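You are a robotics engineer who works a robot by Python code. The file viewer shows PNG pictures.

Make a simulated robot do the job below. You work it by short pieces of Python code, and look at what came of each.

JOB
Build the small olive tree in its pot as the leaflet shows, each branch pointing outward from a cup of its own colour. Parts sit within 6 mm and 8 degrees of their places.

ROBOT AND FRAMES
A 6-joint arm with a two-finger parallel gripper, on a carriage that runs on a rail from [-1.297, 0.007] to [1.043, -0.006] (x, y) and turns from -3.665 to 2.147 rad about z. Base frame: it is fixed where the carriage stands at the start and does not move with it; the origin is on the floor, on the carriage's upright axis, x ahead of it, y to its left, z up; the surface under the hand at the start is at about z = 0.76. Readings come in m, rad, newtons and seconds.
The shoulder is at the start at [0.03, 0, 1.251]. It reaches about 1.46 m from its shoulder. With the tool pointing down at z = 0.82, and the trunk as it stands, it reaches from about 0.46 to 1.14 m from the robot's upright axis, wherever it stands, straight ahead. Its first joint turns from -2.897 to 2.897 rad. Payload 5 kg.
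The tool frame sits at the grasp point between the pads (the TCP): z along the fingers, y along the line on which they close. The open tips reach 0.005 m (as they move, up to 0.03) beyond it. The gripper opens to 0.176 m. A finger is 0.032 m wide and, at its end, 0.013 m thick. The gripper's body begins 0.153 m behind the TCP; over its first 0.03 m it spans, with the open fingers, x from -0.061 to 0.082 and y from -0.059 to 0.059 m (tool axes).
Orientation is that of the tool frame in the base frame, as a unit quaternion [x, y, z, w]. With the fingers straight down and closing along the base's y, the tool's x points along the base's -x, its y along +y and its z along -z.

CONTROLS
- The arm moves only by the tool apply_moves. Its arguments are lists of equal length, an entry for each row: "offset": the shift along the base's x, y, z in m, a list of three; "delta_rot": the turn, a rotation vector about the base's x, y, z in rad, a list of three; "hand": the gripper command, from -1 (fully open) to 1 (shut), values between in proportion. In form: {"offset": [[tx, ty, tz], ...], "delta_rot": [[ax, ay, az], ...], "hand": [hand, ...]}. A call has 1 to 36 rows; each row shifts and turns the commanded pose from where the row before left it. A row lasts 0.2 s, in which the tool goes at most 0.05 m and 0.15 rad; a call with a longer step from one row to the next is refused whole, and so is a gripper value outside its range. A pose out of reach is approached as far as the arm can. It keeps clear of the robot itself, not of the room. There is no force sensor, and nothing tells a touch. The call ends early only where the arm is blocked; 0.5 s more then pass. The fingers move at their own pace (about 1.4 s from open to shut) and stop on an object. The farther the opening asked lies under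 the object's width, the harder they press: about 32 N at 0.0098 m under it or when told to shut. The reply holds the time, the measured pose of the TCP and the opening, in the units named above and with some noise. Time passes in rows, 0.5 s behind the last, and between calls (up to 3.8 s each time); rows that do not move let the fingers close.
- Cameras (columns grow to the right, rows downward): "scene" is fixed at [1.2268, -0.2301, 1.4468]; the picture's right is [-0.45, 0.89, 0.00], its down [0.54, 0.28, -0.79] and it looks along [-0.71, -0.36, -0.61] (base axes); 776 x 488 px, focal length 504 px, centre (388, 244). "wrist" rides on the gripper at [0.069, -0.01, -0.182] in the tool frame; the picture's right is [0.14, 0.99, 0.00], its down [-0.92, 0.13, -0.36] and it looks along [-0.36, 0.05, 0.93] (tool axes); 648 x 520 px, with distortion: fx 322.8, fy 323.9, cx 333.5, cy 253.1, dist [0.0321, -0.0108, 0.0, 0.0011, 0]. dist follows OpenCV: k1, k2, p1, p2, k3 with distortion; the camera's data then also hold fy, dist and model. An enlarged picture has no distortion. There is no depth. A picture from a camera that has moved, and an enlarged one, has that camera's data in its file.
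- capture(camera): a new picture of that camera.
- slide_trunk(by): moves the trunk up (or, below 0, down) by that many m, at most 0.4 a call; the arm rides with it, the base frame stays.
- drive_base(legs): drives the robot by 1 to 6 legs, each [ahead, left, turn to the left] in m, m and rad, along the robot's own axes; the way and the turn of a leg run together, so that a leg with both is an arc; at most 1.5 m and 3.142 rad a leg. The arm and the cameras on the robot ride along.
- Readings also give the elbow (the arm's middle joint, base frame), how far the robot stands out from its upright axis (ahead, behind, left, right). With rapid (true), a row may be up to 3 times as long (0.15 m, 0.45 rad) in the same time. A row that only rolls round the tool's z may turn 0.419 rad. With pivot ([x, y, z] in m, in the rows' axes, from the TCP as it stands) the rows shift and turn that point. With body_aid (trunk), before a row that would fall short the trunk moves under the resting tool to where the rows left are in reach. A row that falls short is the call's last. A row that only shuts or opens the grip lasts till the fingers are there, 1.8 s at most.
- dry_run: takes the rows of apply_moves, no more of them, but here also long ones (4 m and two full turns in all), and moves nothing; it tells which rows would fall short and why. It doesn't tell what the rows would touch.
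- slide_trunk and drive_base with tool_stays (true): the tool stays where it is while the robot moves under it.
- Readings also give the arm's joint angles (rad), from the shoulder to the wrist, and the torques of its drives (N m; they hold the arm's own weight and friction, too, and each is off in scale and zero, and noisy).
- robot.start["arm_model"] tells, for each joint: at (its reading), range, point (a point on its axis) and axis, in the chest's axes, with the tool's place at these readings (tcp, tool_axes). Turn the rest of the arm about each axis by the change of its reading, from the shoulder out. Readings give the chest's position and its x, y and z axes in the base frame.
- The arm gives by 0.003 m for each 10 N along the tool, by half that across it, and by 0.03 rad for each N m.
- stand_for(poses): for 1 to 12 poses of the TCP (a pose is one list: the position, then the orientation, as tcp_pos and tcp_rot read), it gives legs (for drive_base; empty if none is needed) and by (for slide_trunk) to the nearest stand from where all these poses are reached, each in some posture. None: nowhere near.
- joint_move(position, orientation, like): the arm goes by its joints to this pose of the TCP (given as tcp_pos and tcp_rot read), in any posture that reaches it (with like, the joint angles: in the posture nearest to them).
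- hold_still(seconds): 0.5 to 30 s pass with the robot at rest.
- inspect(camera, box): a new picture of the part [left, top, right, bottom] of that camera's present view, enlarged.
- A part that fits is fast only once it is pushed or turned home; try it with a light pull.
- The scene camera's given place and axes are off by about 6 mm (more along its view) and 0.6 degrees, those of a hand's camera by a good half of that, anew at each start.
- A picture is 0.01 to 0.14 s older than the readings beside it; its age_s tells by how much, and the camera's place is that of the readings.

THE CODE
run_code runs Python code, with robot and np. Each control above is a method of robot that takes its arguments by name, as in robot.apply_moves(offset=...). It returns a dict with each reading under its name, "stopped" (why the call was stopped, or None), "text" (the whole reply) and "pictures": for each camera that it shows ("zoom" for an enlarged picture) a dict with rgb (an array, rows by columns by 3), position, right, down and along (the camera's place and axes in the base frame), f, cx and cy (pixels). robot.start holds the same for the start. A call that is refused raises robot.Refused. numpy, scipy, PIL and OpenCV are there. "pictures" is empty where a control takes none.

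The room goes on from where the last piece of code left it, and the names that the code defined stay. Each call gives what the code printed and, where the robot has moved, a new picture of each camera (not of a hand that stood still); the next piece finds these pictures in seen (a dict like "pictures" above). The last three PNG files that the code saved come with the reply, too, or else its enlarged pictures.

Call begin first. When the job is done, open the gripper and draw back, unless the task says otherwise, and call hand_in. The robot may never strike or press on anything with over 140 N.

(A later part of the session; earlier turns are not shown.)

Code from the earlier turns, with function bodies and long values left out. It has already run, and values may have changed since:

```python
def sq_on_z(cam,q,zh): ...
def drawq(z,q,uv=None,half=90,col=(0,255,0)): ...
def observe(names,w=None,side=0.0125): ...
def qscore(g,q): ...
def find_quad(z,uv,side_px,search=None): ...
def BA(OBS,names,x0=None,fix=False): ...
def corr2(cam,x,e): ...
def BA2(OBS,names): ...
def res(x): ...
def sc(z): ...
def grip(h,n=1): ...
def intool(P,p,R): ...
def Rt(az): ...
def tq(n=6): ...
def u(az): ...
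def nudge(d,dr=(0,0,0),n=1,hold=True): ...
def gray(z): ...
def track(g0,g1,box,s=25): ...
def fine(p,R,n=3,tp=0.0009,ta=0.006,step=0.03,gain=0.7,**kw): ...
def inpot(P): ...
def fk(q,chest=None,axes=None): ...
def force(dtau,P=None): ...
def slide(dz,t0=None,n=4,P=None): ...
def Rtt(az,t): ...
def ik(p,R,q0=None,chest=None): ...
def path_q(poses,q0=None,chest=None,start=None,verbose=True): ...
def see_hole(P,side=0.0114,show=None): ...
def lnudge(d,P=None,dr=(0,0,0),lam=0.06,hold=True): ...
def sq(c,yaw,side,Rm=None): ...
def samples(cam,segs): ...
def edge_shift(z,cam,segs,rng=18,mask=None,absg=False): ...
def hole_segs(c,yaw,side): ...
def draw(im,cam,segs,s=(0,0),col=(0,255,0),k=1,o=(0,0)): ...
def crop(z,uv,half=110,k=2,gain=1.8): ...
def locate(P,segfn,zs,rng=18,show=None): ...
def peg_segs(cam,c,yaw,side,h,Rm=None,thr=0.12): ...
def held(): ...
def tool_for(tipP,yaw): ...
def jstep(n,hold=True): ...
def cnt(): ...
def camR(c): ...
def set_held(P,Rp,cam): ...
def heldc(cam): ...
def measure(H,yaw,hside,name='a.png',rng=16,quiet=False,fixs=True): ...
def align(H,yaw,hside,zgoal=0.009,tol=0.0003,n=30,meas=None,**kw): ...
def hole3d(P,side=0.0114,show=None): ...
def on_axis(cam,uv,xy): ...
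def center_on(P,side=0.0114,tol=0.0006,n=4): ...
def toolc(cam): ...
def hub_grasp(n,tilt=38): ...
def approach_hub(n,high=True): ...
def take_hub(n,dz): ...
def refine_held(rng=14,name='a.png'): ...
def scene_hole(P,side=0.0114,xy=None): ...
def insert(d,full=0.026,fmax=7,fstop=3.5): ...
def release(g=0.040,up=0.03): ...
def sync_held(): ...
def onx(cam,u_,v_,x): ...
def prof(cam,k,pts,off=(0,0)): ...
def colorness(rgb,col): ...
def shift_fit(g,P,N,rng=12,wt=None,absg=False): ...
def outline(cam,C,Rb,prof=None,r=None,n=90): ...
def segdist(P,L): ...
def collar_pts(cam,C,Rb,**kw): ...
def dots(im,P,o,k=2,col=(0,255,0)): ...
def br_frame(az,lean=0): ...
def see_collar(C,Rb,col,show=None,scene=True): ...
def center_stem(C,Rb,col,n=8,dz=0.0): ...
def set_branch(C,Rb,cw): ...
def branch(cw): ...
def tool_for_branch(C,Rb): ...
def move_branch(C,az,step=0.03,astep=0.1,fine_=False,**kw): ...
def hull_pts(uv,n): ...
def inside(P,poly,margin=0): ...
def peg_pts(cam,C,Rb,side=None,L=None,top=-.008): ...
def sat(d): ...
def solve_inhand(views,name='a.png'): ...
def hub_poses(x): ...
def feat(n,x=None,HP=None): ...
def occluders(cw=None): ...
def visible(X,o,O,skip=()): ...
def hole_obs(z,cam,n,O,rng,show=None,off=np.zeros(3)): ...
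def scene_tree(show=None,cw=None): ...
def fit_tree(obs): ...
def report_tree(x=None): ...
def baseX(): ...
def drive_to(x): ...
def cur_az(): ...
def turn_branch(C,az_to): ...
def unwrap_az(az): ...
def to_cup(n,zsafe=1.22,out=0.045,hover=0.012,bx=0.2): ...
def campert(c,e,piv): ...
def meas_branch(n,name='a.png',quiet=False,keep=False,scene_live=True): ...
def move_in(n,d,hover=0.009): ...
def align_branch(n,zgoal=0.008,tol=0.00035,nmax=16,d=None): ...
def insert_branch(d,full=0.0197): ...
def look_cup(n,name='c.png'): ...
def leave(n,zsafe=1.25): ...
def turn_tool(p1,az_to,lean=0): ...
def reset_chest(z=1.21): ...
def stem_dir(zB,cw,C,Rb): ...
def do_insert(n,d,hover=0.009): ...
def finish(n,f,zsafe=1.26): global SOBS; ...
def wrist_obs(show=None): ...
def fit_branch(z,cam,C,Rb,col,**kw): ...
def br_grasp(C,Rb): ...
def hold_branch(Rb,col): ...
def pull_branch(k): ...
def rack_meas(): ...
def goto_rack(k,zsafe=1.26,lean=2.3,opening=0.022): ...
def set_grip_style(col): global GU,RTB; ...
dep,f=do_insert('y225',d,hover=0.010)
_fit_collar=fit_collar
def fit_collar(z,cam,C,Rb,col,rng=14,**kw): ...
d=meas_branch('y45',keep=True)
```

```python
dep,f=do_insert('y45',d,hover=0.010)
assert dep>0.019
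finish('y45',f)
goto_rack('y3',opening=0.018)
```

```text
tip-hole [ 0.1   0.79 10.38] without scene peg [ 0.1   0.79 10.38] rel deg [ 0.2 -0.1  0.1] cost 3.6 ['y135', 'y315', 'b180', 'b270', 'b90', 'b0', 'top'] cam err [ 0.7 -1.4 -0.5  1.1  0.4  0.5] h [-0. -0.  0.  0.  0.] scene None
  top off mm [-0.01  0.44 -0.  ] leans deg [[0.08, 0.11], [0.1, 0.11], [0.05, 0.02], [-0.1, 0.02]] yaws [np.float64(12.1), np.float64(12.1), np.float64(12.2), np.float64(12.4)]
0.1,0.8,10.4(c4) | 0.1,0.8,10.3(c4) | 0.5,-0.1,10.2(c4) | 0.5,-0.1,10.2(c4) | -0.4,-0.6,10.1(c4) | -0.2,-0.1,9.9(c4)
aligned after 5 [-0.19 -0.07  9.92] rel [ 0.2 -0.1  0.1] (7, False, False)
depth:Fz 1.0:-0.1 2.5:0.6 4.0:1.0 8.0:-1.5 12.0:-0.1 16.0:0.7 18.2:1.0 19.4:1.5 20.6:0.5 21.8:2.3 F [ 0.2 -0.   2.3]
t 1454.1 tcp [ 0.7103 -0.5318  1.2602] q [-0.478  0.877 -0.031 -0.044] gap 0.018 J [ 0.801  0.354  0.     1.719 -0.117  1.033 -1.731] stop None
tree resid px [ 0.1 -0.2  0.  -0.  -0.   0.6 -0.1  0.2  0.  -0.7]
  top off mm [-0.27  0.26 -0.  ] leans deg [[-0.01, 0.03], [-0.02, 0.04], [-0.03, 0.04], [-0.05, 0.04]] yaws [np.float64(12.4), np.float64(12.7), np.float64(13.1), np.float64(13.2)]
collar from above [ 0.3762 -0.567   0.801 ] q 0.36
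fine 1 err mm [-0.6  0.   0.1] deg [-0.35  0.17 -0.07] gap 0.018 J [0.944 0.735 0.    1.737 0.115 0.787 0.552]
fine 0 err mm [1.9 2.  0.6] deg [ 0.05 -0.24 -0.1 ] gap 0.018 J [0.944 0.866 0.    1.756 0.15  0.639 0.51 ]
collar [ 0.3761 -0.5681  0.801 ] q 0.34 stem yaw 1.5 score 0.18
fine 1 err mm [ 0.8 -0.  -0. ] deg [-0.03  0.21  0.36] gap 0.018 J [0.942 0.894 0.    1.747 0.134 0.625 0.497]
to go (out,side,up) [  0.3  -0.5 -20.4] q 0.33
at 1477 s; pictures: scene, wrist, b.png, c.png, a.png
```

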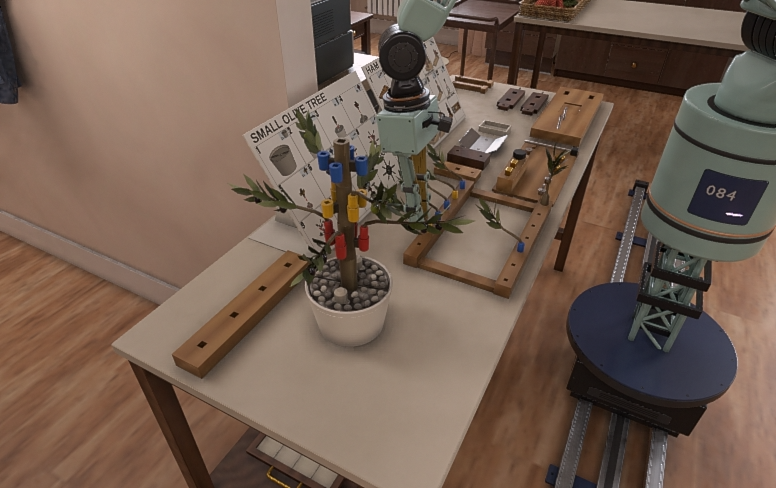

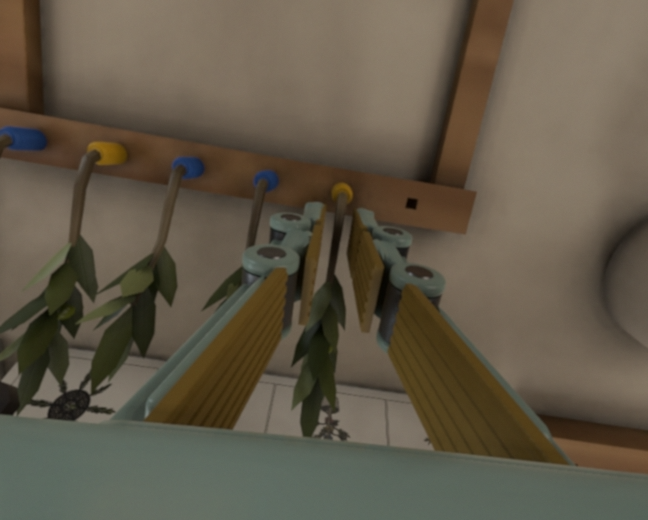

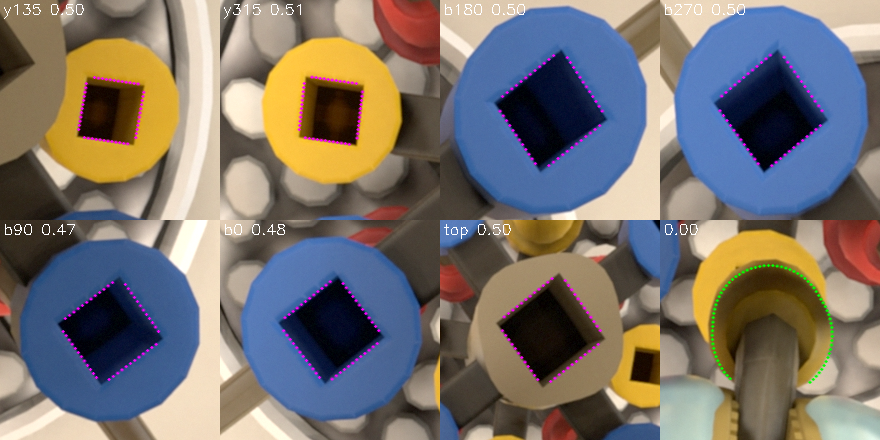

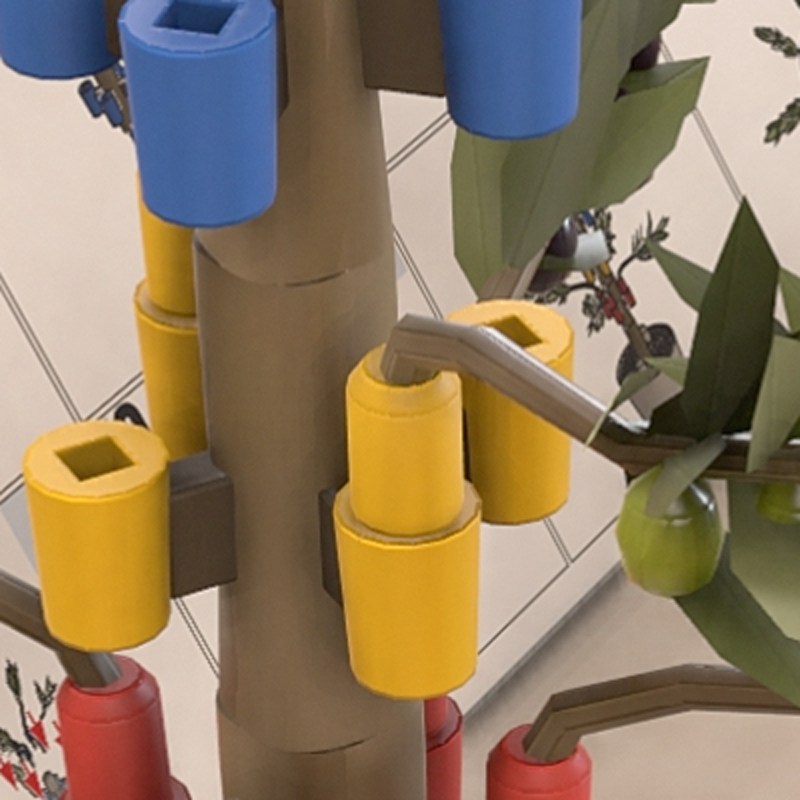

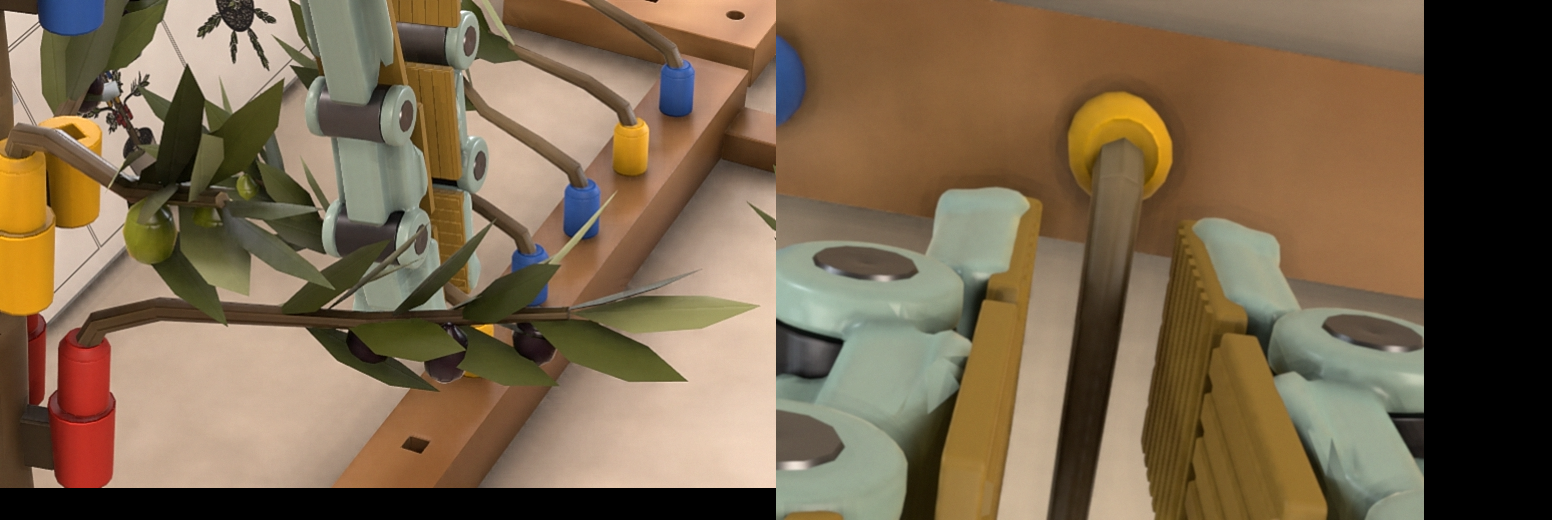

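```python
pull_branch('y3')
az=to_cup('y315')
d=meas_branch('y315',keep=True)
```

```text
gap 0.0064
pull [ 0.  -0.9  0.3] pull [-0.4 -0.8 -1.1] pull [-0.6 -0.8  0.3] pull [-0.2 -0.8  0.2] collar vs nominal [-0.63 -0.26 -0.07] q 0.35
 view q [0.49 0.5 ] th 0.18
 view q [0.48 0.48] th 0.68
in-hand shift mm [-0.04  0.01  0.04] roll,pitch deg [ 0.58 -0.08] hand errs [-0.2  1.  -0.  -0.   0.4 -0.1] cost 0.8 wq 0.42
t 1518.0 tcp [ 0.7588 -0.6417  1.1142] q [ 0.272  0.961  0.012 -0.054] gap 0.0064 J [ 0.874  0.709  0.     1.484 -0.047  1.052 -0.286] stop None
tip-hole [ 39.66 -21.68   8.7 ] without scene peg [ 39.78 -21.85   8.83] rel deg [0.1 0.2 0.3] cost 3.5 ['y315', 'b90', 'b0', 'b270', 'top'] cam err [ 0.5 -0.6  0.2  0.6 -0.2  0.6] h [-0.04  0.02  0.21  0.54  1.52] scene (array([0.5 , 0.48]), [61, 49])
  top off mm [-0.25  0.3  -0.  ] leans deg [[-0.07, 0.08], [-0.05, 0.07], [0.07, -0.03], [-0.05, 0.06]] yaws [np.float64(12.4), np.float64(12.7), np.float64(13.1), np.float64(13.3)]
at 1518 s; pictures: scene, wrist, d.png, b.png, a.png
```

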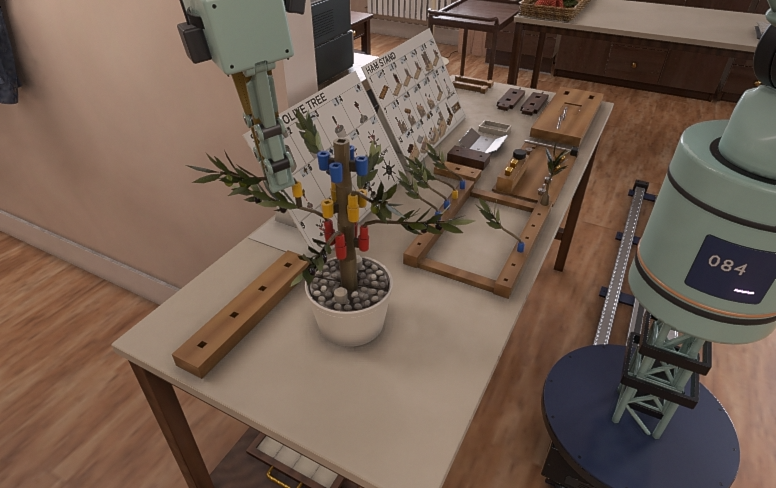

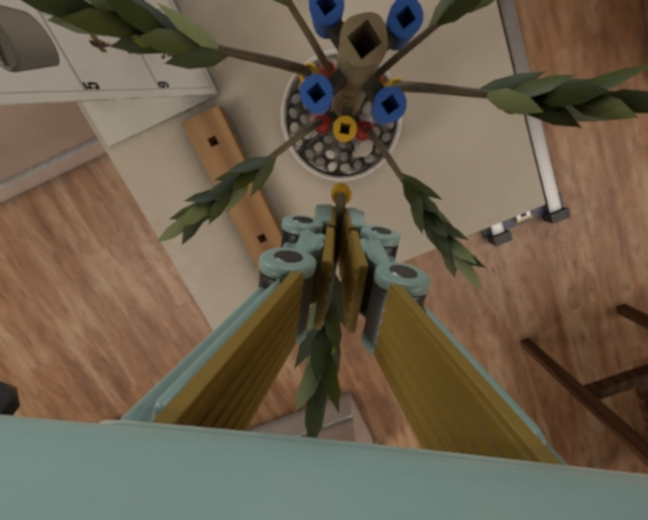

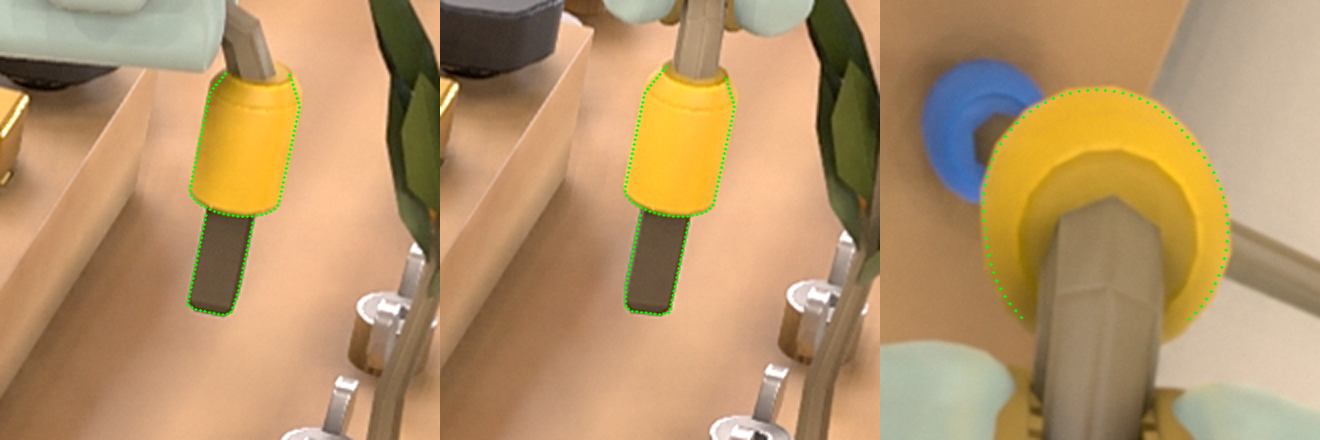

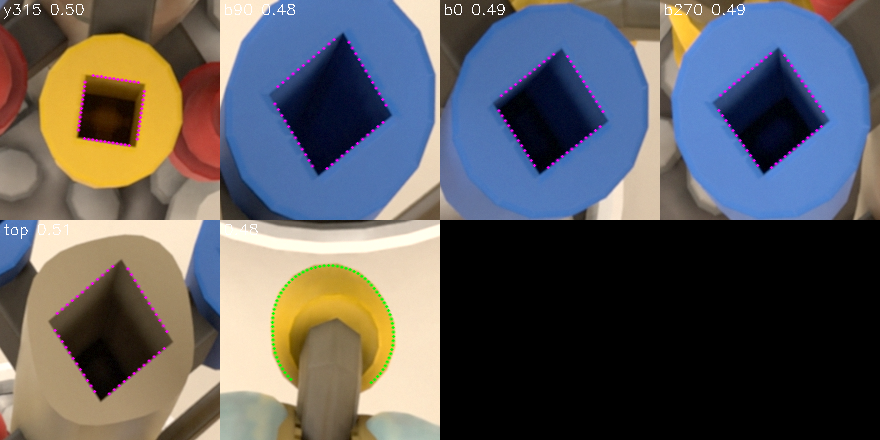

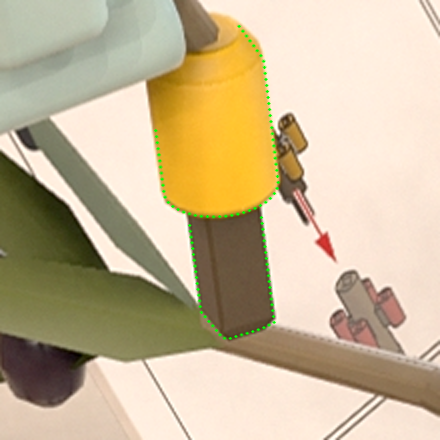

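```python
dep,f=do_insert('y315',d,hover=0.010)
assert dep>0.019
finish('y315',f)
goto_rack('y4',opening=0.018)
```

```text
tip-hole [ 0.14 -0.43  8.5 ] without scene peg [ 0.21 -0.56  8.38] rel deg [ 0.1  0.1 -0. ] cost 3.0 ['y135', 'b90', 'b180', 'b0', 'b270', 'top'] cam err [-0.7 -0.6 -0.3  0.8  0.5  0.4] h [-0.08  0.02  0.12  0.17  0.7 ] scene (array([0.55, 0.52]), [61, 51])
  top off mm [-0.24  0.31 -0.  ] leans deg [[-0.01, 0.08], [-0.01, 0.08], [0.01, -0.01], [-0.07, 0.06]] yaws [np.float64(12.3), np.float64(12.6), np.float64(12.9), np.float64(13.2)]
0.1,-0.4,8.5(c3)
aligned after 0 [ 0.14 -0.43  8.5 ] rel [ 0.1  0.1 -0. ] (6, False, True)
depth:Fz 1.0:0.3 2.5:0.4 4.0:0.0 8.0:-0.2 12.0:0.3 16.0:1.2 18.2:0.1 19.4:-0.6 20.6:1.3 21.8:3.7 F [ 0.8 -0.   3.7]
t 1564.5 tcp [ 0.7328 -0.6284  1.2605] q [ 0.276  0.96   0.01  -0.052] gap 0.0178 J [ 0.888  0.557  0.     1.379 -0.042  1.3   -0.302] stop None
tree resid px [ 0.1 -0.1  0.   0.5 -0.   0.1 -0.1 -0.6]
  top off mm [-0.45  0.11 -0.  ] leans deg [[-0.1, 0.03], [-0.13, 0.04], [-0.08, 0.02], [0.05, -0.03]] yaws [np.float64(12.2), np.float64(12.3), np.float64(12.5), np.float64(12.6)]
collar from above [ 0.2193 -0.568   0.801 ] q 0.35
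fine 1 err mm [-1.  -0.  -0.4] deg [-0.03 -0.01  0.08] gap 0.0178 J [0.944 0.74  0.    1.728 0.12  0.794 0.541]
fine 0 err mm [ 1.3 -0.1 -0.1] deg [-0.03 -0.01  0.08] gap 0.0178 J [0.944 0.869 0.    1.745 0.143 0.648 0.513]
collar [ 0.221  -0.5668  0.801 ] q 0.34 stem yaw 1.5 score 0.18
fine 1 err mm [-0. -0. -0.] deg [ 0.05  0.17 -0.21] gap 0.0178 J [0.937 0.895 0.    1.742 0.14  0.628 0.508]
to go (out,side,up) [  2.5  -1.5 -20.1] q 0.32
to go (out,side,up) [  2.1  -0.5 -20. ] q 0.33
at 1586 s; pictures: scene, wrist, b.png, c.png, a.png
```

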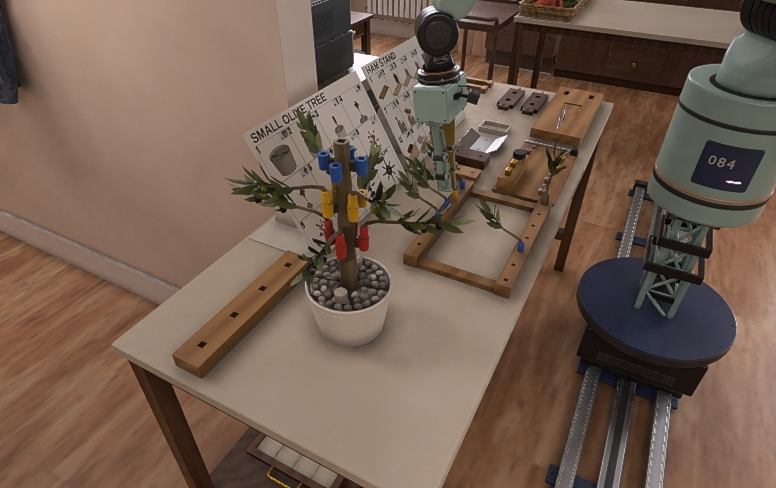

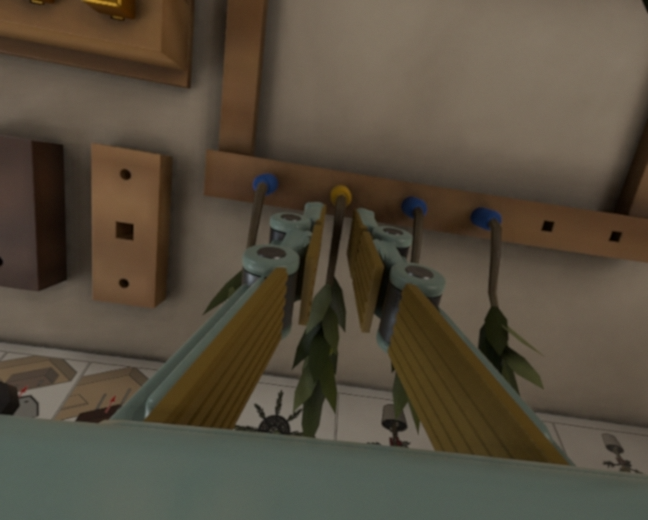

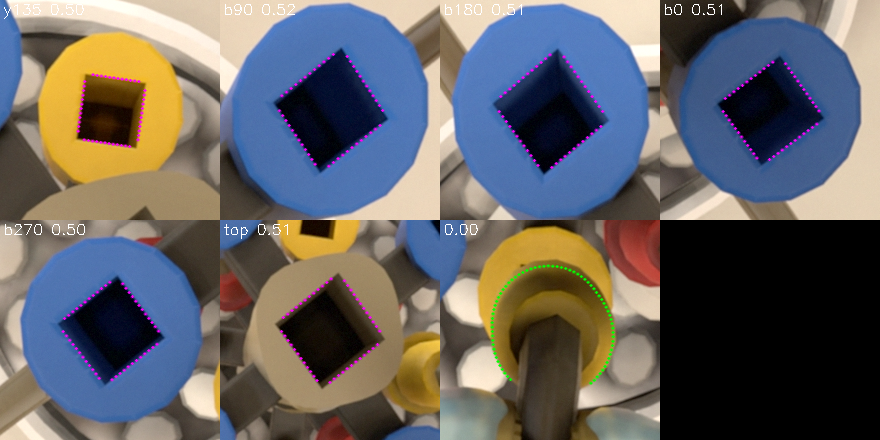

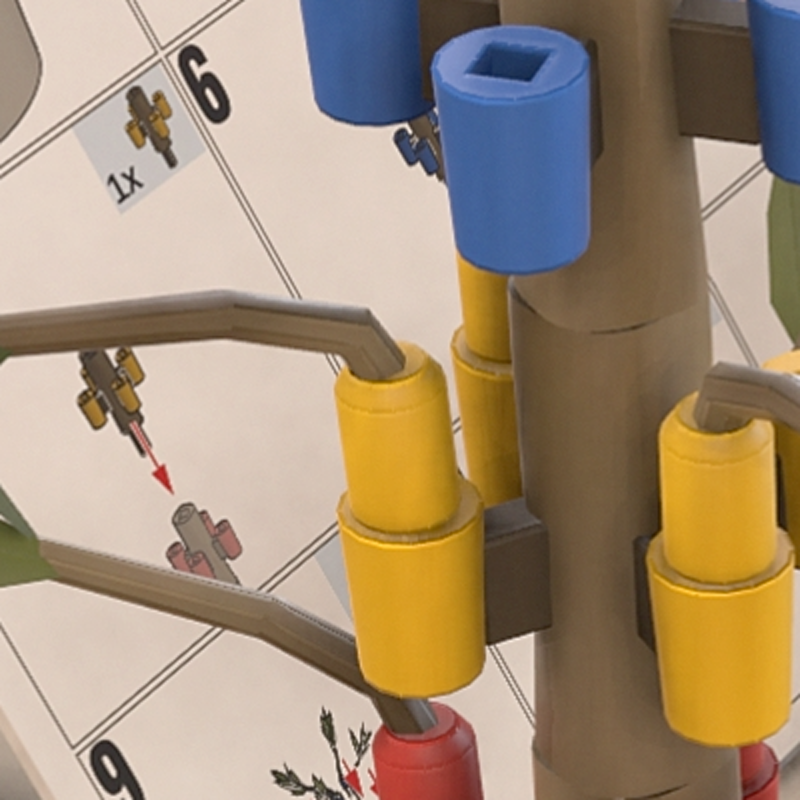

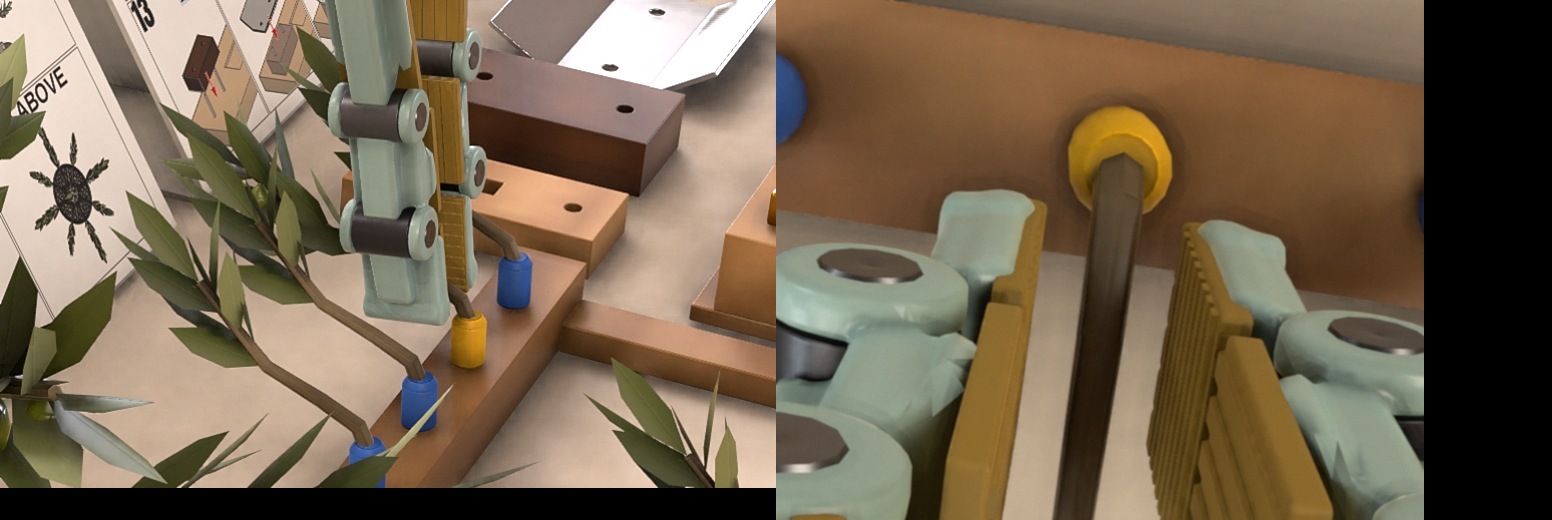

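```python
pull_branch('y4')
az=to_cup('y135')
d=meas_branch('y135',keep=True)
```

```text
gap 0.0065
pull [-0.3 -0.6  1.1] pull [-0.1 -0.2  1.5] pull [ 0.2 -0.4  0.9] pull [-0.2 -0.2  1.9] collar vs nominal [ 1.12 -0.44  0.08] q 0.34
 view q [0.48 0.5 ] th 0.20
 view q [0.47 0.47] th 0.19
in-hand shift mm [ 0.06  0.07 -0.55] roll,pitch deg [ 0.15 -0.15] hand errs [ 0.   0.4 -0.2 -0.1  0.1  0.1] cost 0.1 wq 0.41
t 1627.8 tcp [ 0.5881 -0.5371  1.1173] q [ 0.959 -0.276  0.054  0.014] gap 0.0065 J [1.018 0.4   0.    2.096 0.094 0.546 2.618] stop None
tip-hole [-39.12  24.28  10.63] without scene peg [-39.13  24.28  11.12] rel deg [0.1 0.1 0.3] cost 2.4 ['y135', 'b270', 'b180', 'b90', 'top'] cam err [-0.2  0.3  0.7  0.6  0.2 -0.1] h [ 0.02  0.01 -0.27 -0.29  0.01] scene (array([0.45, 0.4 ]), [77, 51])
  top off mm [-0.44  0.17 -0.  ] leans deg [[0.06, -0.08], [-0.02, -0.03], [-0.26, 0.15], [-0.05, 0.04]] yaws [np.float64(12.2), np.float64(12.4), np.float64(12.5), np.float64(12.7)]
at 1628 s; pictures: scene, wrist, d.png, b.png, a.png
```

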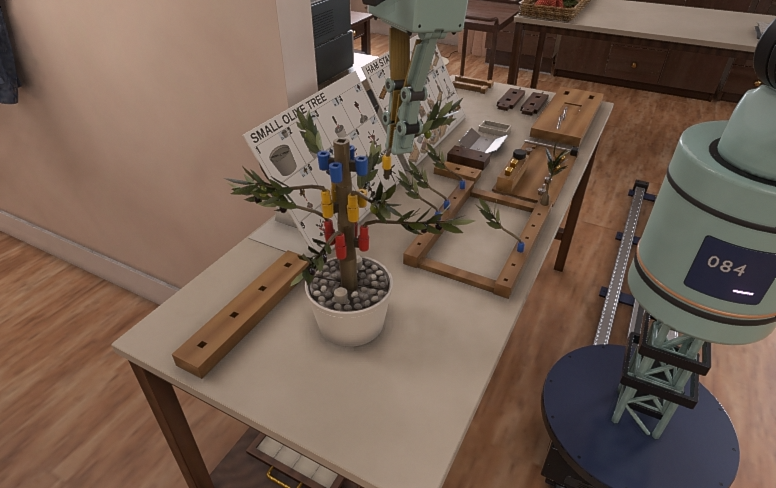

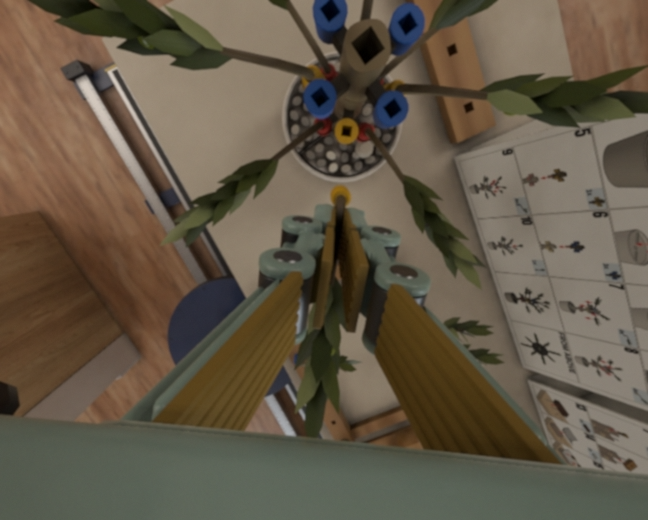

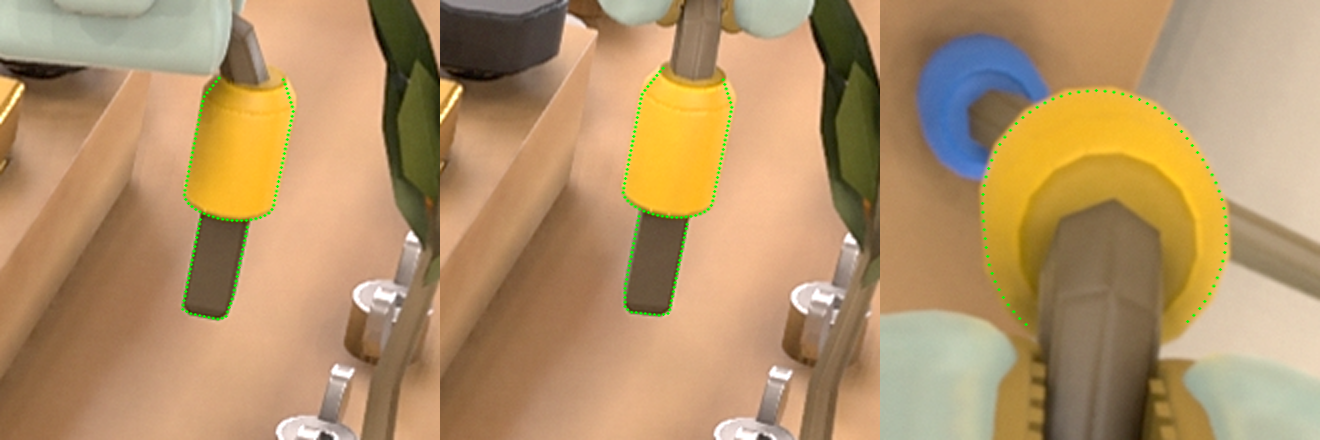

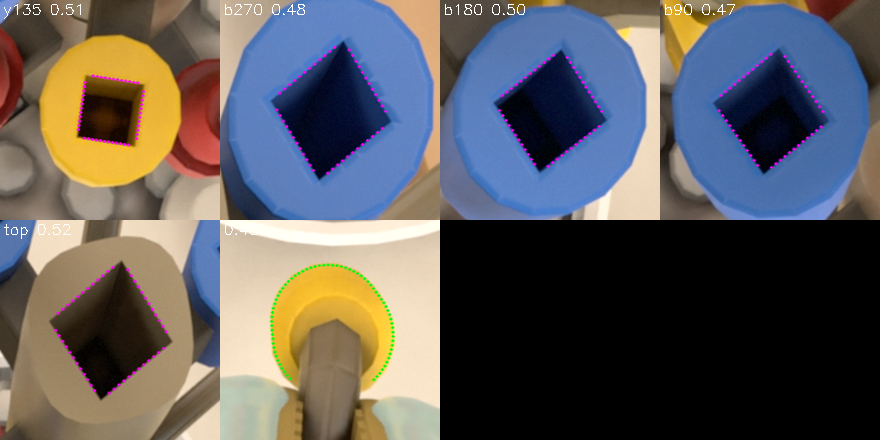

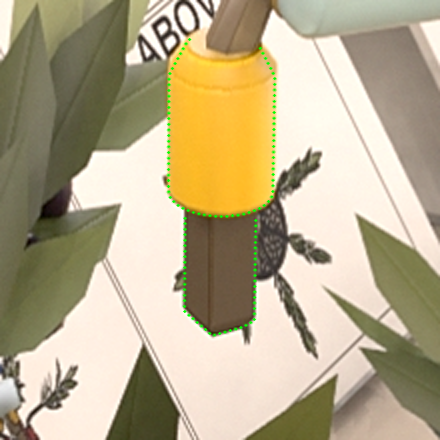

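```python
dep,f=do_insert('y135',d,hover=0.010)
assert dep>0.019
finish('y135',f)
goto_rack('b2',opening=0.018)
```

```text
tip-hole [ 0.47  1.63 11.21] without scene peg [ 0.47  1.63 11.21] rel deg [-0.3 -0.   0.3] cost 2.6 ['b270', 'b180', 'b0', 'b90', 'top'] cam err [ 0.5 -0.9 -0.  -0.1 -0.2 -0.2] h [-0. -0.  0. -0.  0.] scene None
  top off mm [-0.46  0.13 -0.  ] leans deg [[0.02, -0.08], [-0.07, -0.04], [-0.27, 0.13], [0.04, 0.04]] yaws [np.float64(12.2), np.float64(12.3), np.float64(12.5), np.float64(12.7)]
0.5,1.6,11.2(c3) | 1.0,0.8,8.8(c3) | 0.1,0.5,8.9(c3) | -0.4,1.2,9.2(c3) | 0.1,0.4,8.7(c3)
aligned after 4 [0.1  0.38 8.69] rel [-0.4 -0.1  0.3] (5, False, True)
depth:Fz 1.0:1.1 2.5:0.1 4.0:-1.4 8.0:1.7 12.0:0.4 16.0:-0.8 18.2:1.4 19.4:1.3 20.6:1.4 21.8:4.3 F [-0.5  0.6  4.3]
t 1678.0 tcp [ 0.6089 -0.5535  1.2617] q [ 0.959 -0.277  0.054  0.011] gap 0.018 J [1.005 0.267 0.    1.857 0.068 0.923 2.67 ] stop None
tree resid px [-0.   0.1 -0.   0.2 -0.1  0.1  0.1 -0.8]
  top off mm [-0.17 -0.03 -0.  ] leans deg [[-0.05, 0.02], [-0.06, 0.02], [-0.02, -0.02], [0.06, -0.08]] yaws [np.float64(12.1), np.float64(12.3), np.float64(12.4), np.float64(12.6)]
collar from above [ 0.3235 -0.567   0.801 ] q 0.49
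fine 1 err mm [-0.3 -0.8  0.7] deg [-0.03 -0.09  0.24] gap 0.018 J [0.942 0.714 0.    1.785 0.087 0.717 0.571]
fine 0 err mm [ 0.  -0.8 -0.1] deg [-0.03 -0.1   0.32] gap 0.018 J [0.942 0.846 0.    1.806 0.106 0.564 0.545]
collar [ 0.3237 -0.5663  0.801 ] q 0.46 stem yaw 2.0 score 0.19
fine 1 err mm [-0.  -0.4 -1.7] deg [-0.03  0.02 -0.38] gap 0.018 J [0.939 0.876 0.    1.803 0.108 0.541 0.527]
to go (out,side,up) [  1.8   0.3 -17.6] q 0.44
at 1701 s; pictures: scene, wrist, b.png, c.png, a.png
```

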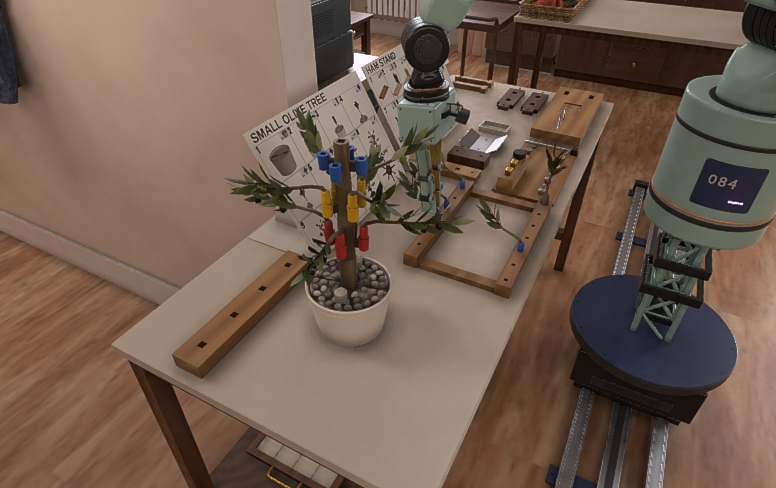

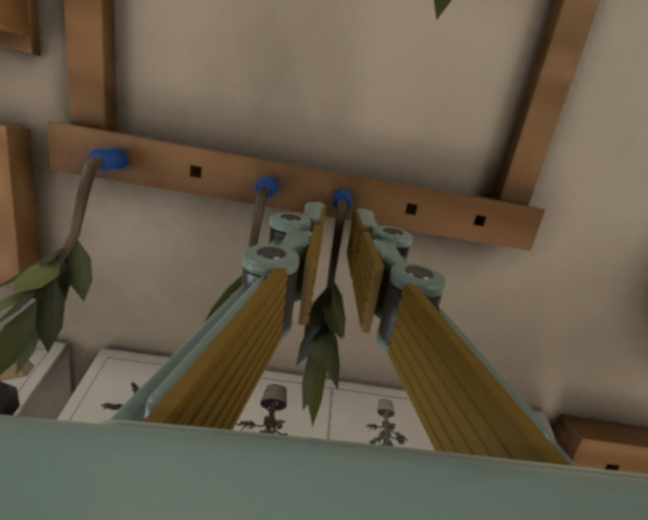

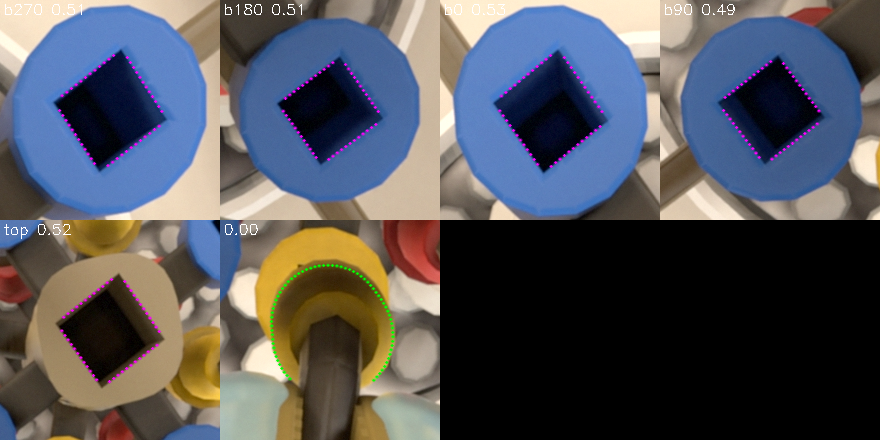

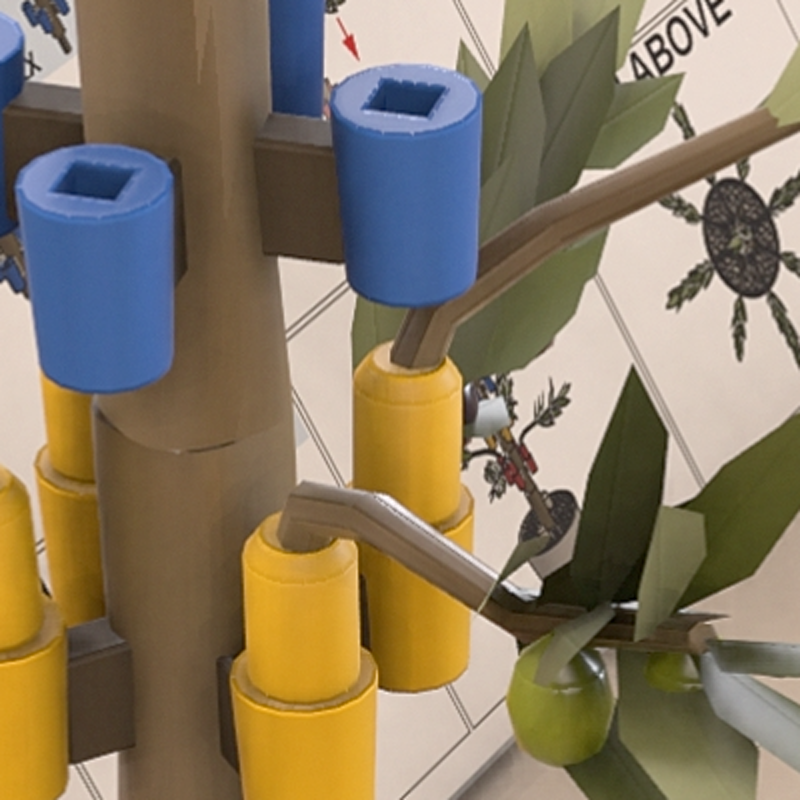

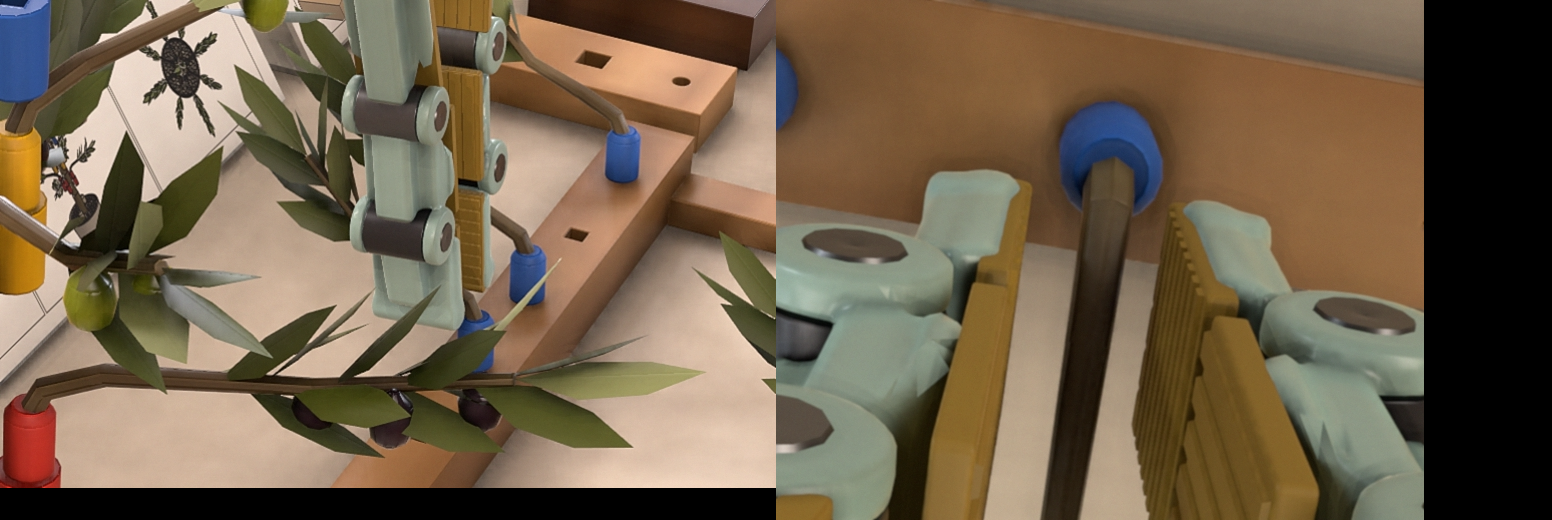

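```python
pull_branch('b2')
az=to_cup('b180',zsafe=1.25,out=0.035)
d=meas_branch('b180',keep=True)
```

```text
gap 0.0069
pull [0.3 0.2 0.8] pull [-0.1 -0.5  1.7] pull [-0.6  0.2 -0.4] pull [0.5 0.1 1.1] collar vs nominal [ 1.36 -0.04  0.21] q 0.38
 view q [0.55 0.48] th 0.64
 view q [0.56 0.46] th 1.87
in-hand shift mm [ 0.37  0.05 -1.11] roll,pitch deg [ 1.61 -0.44] hand errs [-0.1  0.9 -0.   0.1 -0.2 -0.2] cost 0.8 wq 0.36
t 1743.3 tcp [ 0.5897 -0.6091  1.1878] q [ 0.994  0.107  0.028 -0.016] gap 0.0069 J [1.082 0.443 0.    1.826 0.084 0.883 1.803] stop None
tip-hole [-34.79  -6.24  10.72] without scene peg [-34.78  -6.23  10.43] rel deg [ 0.1  0.1 -0.3] cost 2.2 ['b0', 'b270', 'b90', 'b180', 'top'] cam err [ 0.5 -0.1  0.2  0.   0.2 -0.5] h [-0.01 -0.06  0.08  0.11 -0.11] scene (array([0.46, 0.53]), [77, 53])
  top off mm [-0.15 -0.01 -0.  ] leans deg [[-0.05, -0.01], [-0.06, -0.01], [-0.04, -0.0], [0.03, 0.0]] yaws [np.float64(12.2), np.float64(12.3), np.float64(12.5), np.float64(12.6)]
at 1744 s; pictures: scene, wrist, d.png, b.png, a.png
```

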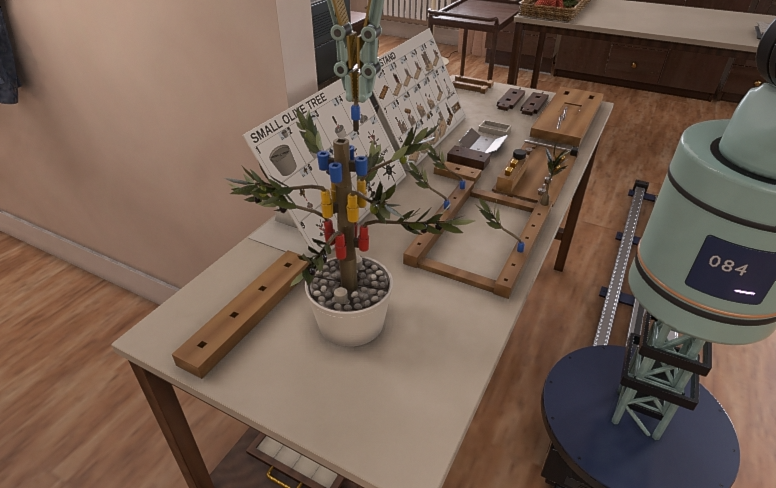

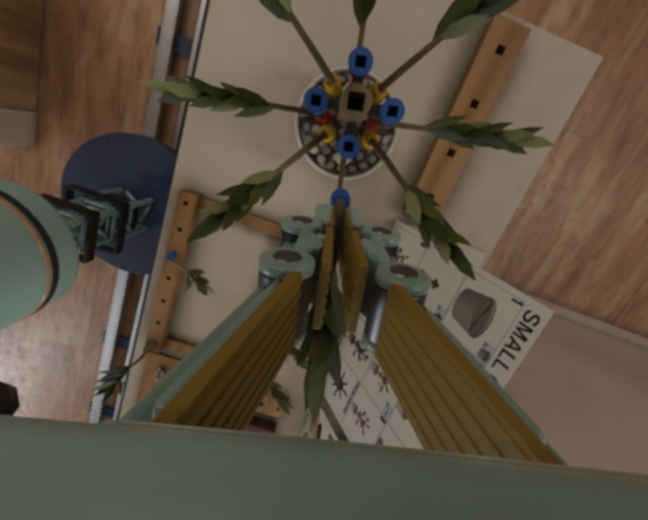

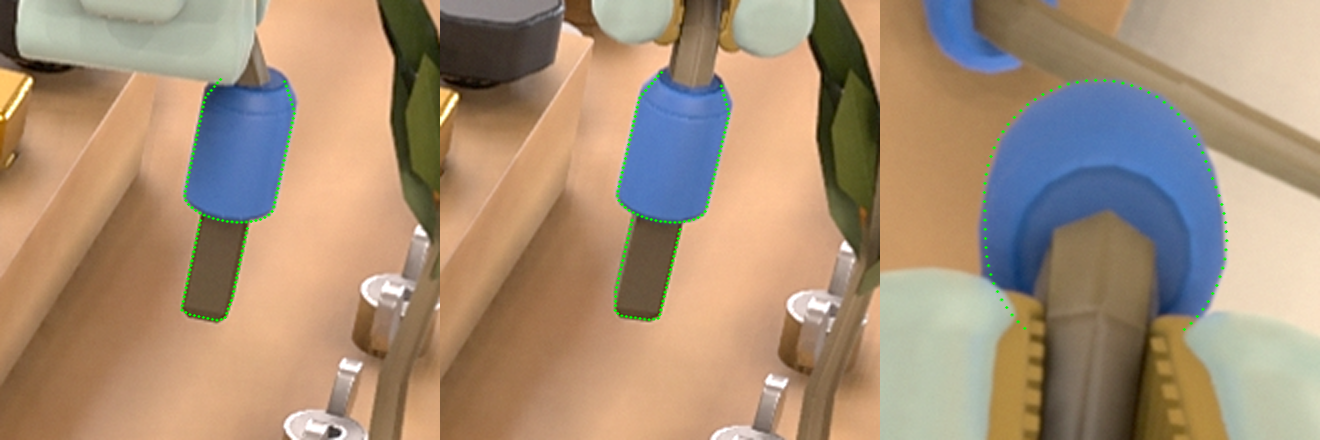

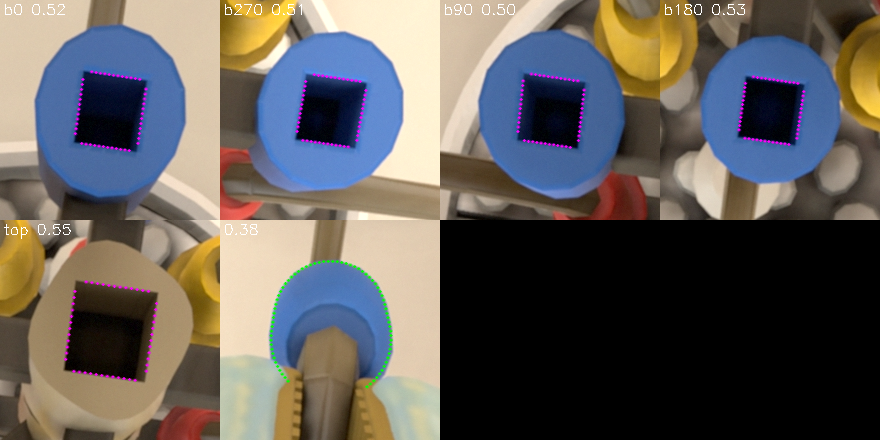

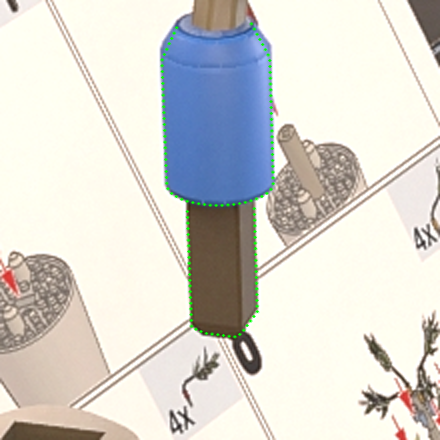

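```python
dep,f=do_insert('b180',d,hover=0.010)
assert dep>0.019
finish('b180',f,zsafe=1.32)
goto_rack('b3',opening=0.018,zsafe=1.32)
```

```text
tip-hole [ 0.06  0.09 10.93] without scene peg [ 0.12  0.02 10.28] rel deg [-0.1 -0.1  0.2] cost 2.9 ['b270', 'b0', 'b90', 'top'] cam err [ 0.7 -0.6 -0.4 -0.5  0.2 -0.4] h [ 0.02 -0.04  0.24 -0.45 -0.48] scene (array([0.45, 0.52]), [77, 35])
  top off mm [-0.24 -0.09 -0.  ] leans deg [[-0.08, -0.0], [-0.1, -0.01], [-0.06, -0.02], [0.06, -0.04]] yaws [np.float64(12.2), np.float64(12.3), np.float64(12.5), np.float64(12.6)]
0.1,0.1,10.9(c3)
aligned after 0 [ 0.06  0.09 10.93] rel [-0.1 -0.1  0.2] (4, False, True)
depth:Fz 1.0:0.1 2.5:1.3 4.0:0.9 8.0:-0.8 12.0:0.8 16.0:0.5 18.2:1.1 19.4:1.1 20.6:2.7 21.8:5.1 F [-0.5 -0.1  5.1]
t 1793.1 tcp [ 0.6177 -0.6094  1.3195] q [ 0.993  0.111  0.025 -0.022] gap 0.0182 J [1.047 0.361 0.    1.583 0.068 1.216 1.859] stop None
tree resid px [-0.   0.2  0.1  0.1  0.  -0.  -0.1 -0.8]
  top off mm [ 0.21  0.05 -0.  ] leans deg [[0.04, 0.01], [0.05, 0.01], [0.04, 0.01], [-0.0, 0.01]] yaws [np.float64(12.1), np.float64(12.2), np.float64(12.3), np.float64(12.4)]
collar from above [ 0.2713 -0.5667  0.801 ] q 0.48
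fine 1 err mm [-0.4 -0.4 -0.7] deg [-0.03  0.08  0.08] gap 0.0182 J [0.949 0.705 0.    1.791 0.084 0.721 0.574]
fine 0 err mm [1.9 0.3 1.2] deg [ 0.46 -0.22 -0.5 ] gap 0.0182 J [0.951 0.84  0.    1.81  0.119 0.571 0.543]
collar [ 0.2718 -0.5675  0.801 ] q 0.44 stem yaw 2.0 score 0.17
fine 1 err mm [ 0.   0.1 -0.2] deg [-0.11 -0.08  0.18] gap 0.0182 J [0.948 0.867 0.    1.812 0.103 0.539 0.518]
to go (out,side,up) [  1.5  -0.1 -18.1] q 0.44
at 1814 s; pictures: scene, wrist, b.png, c.png, a.png
```

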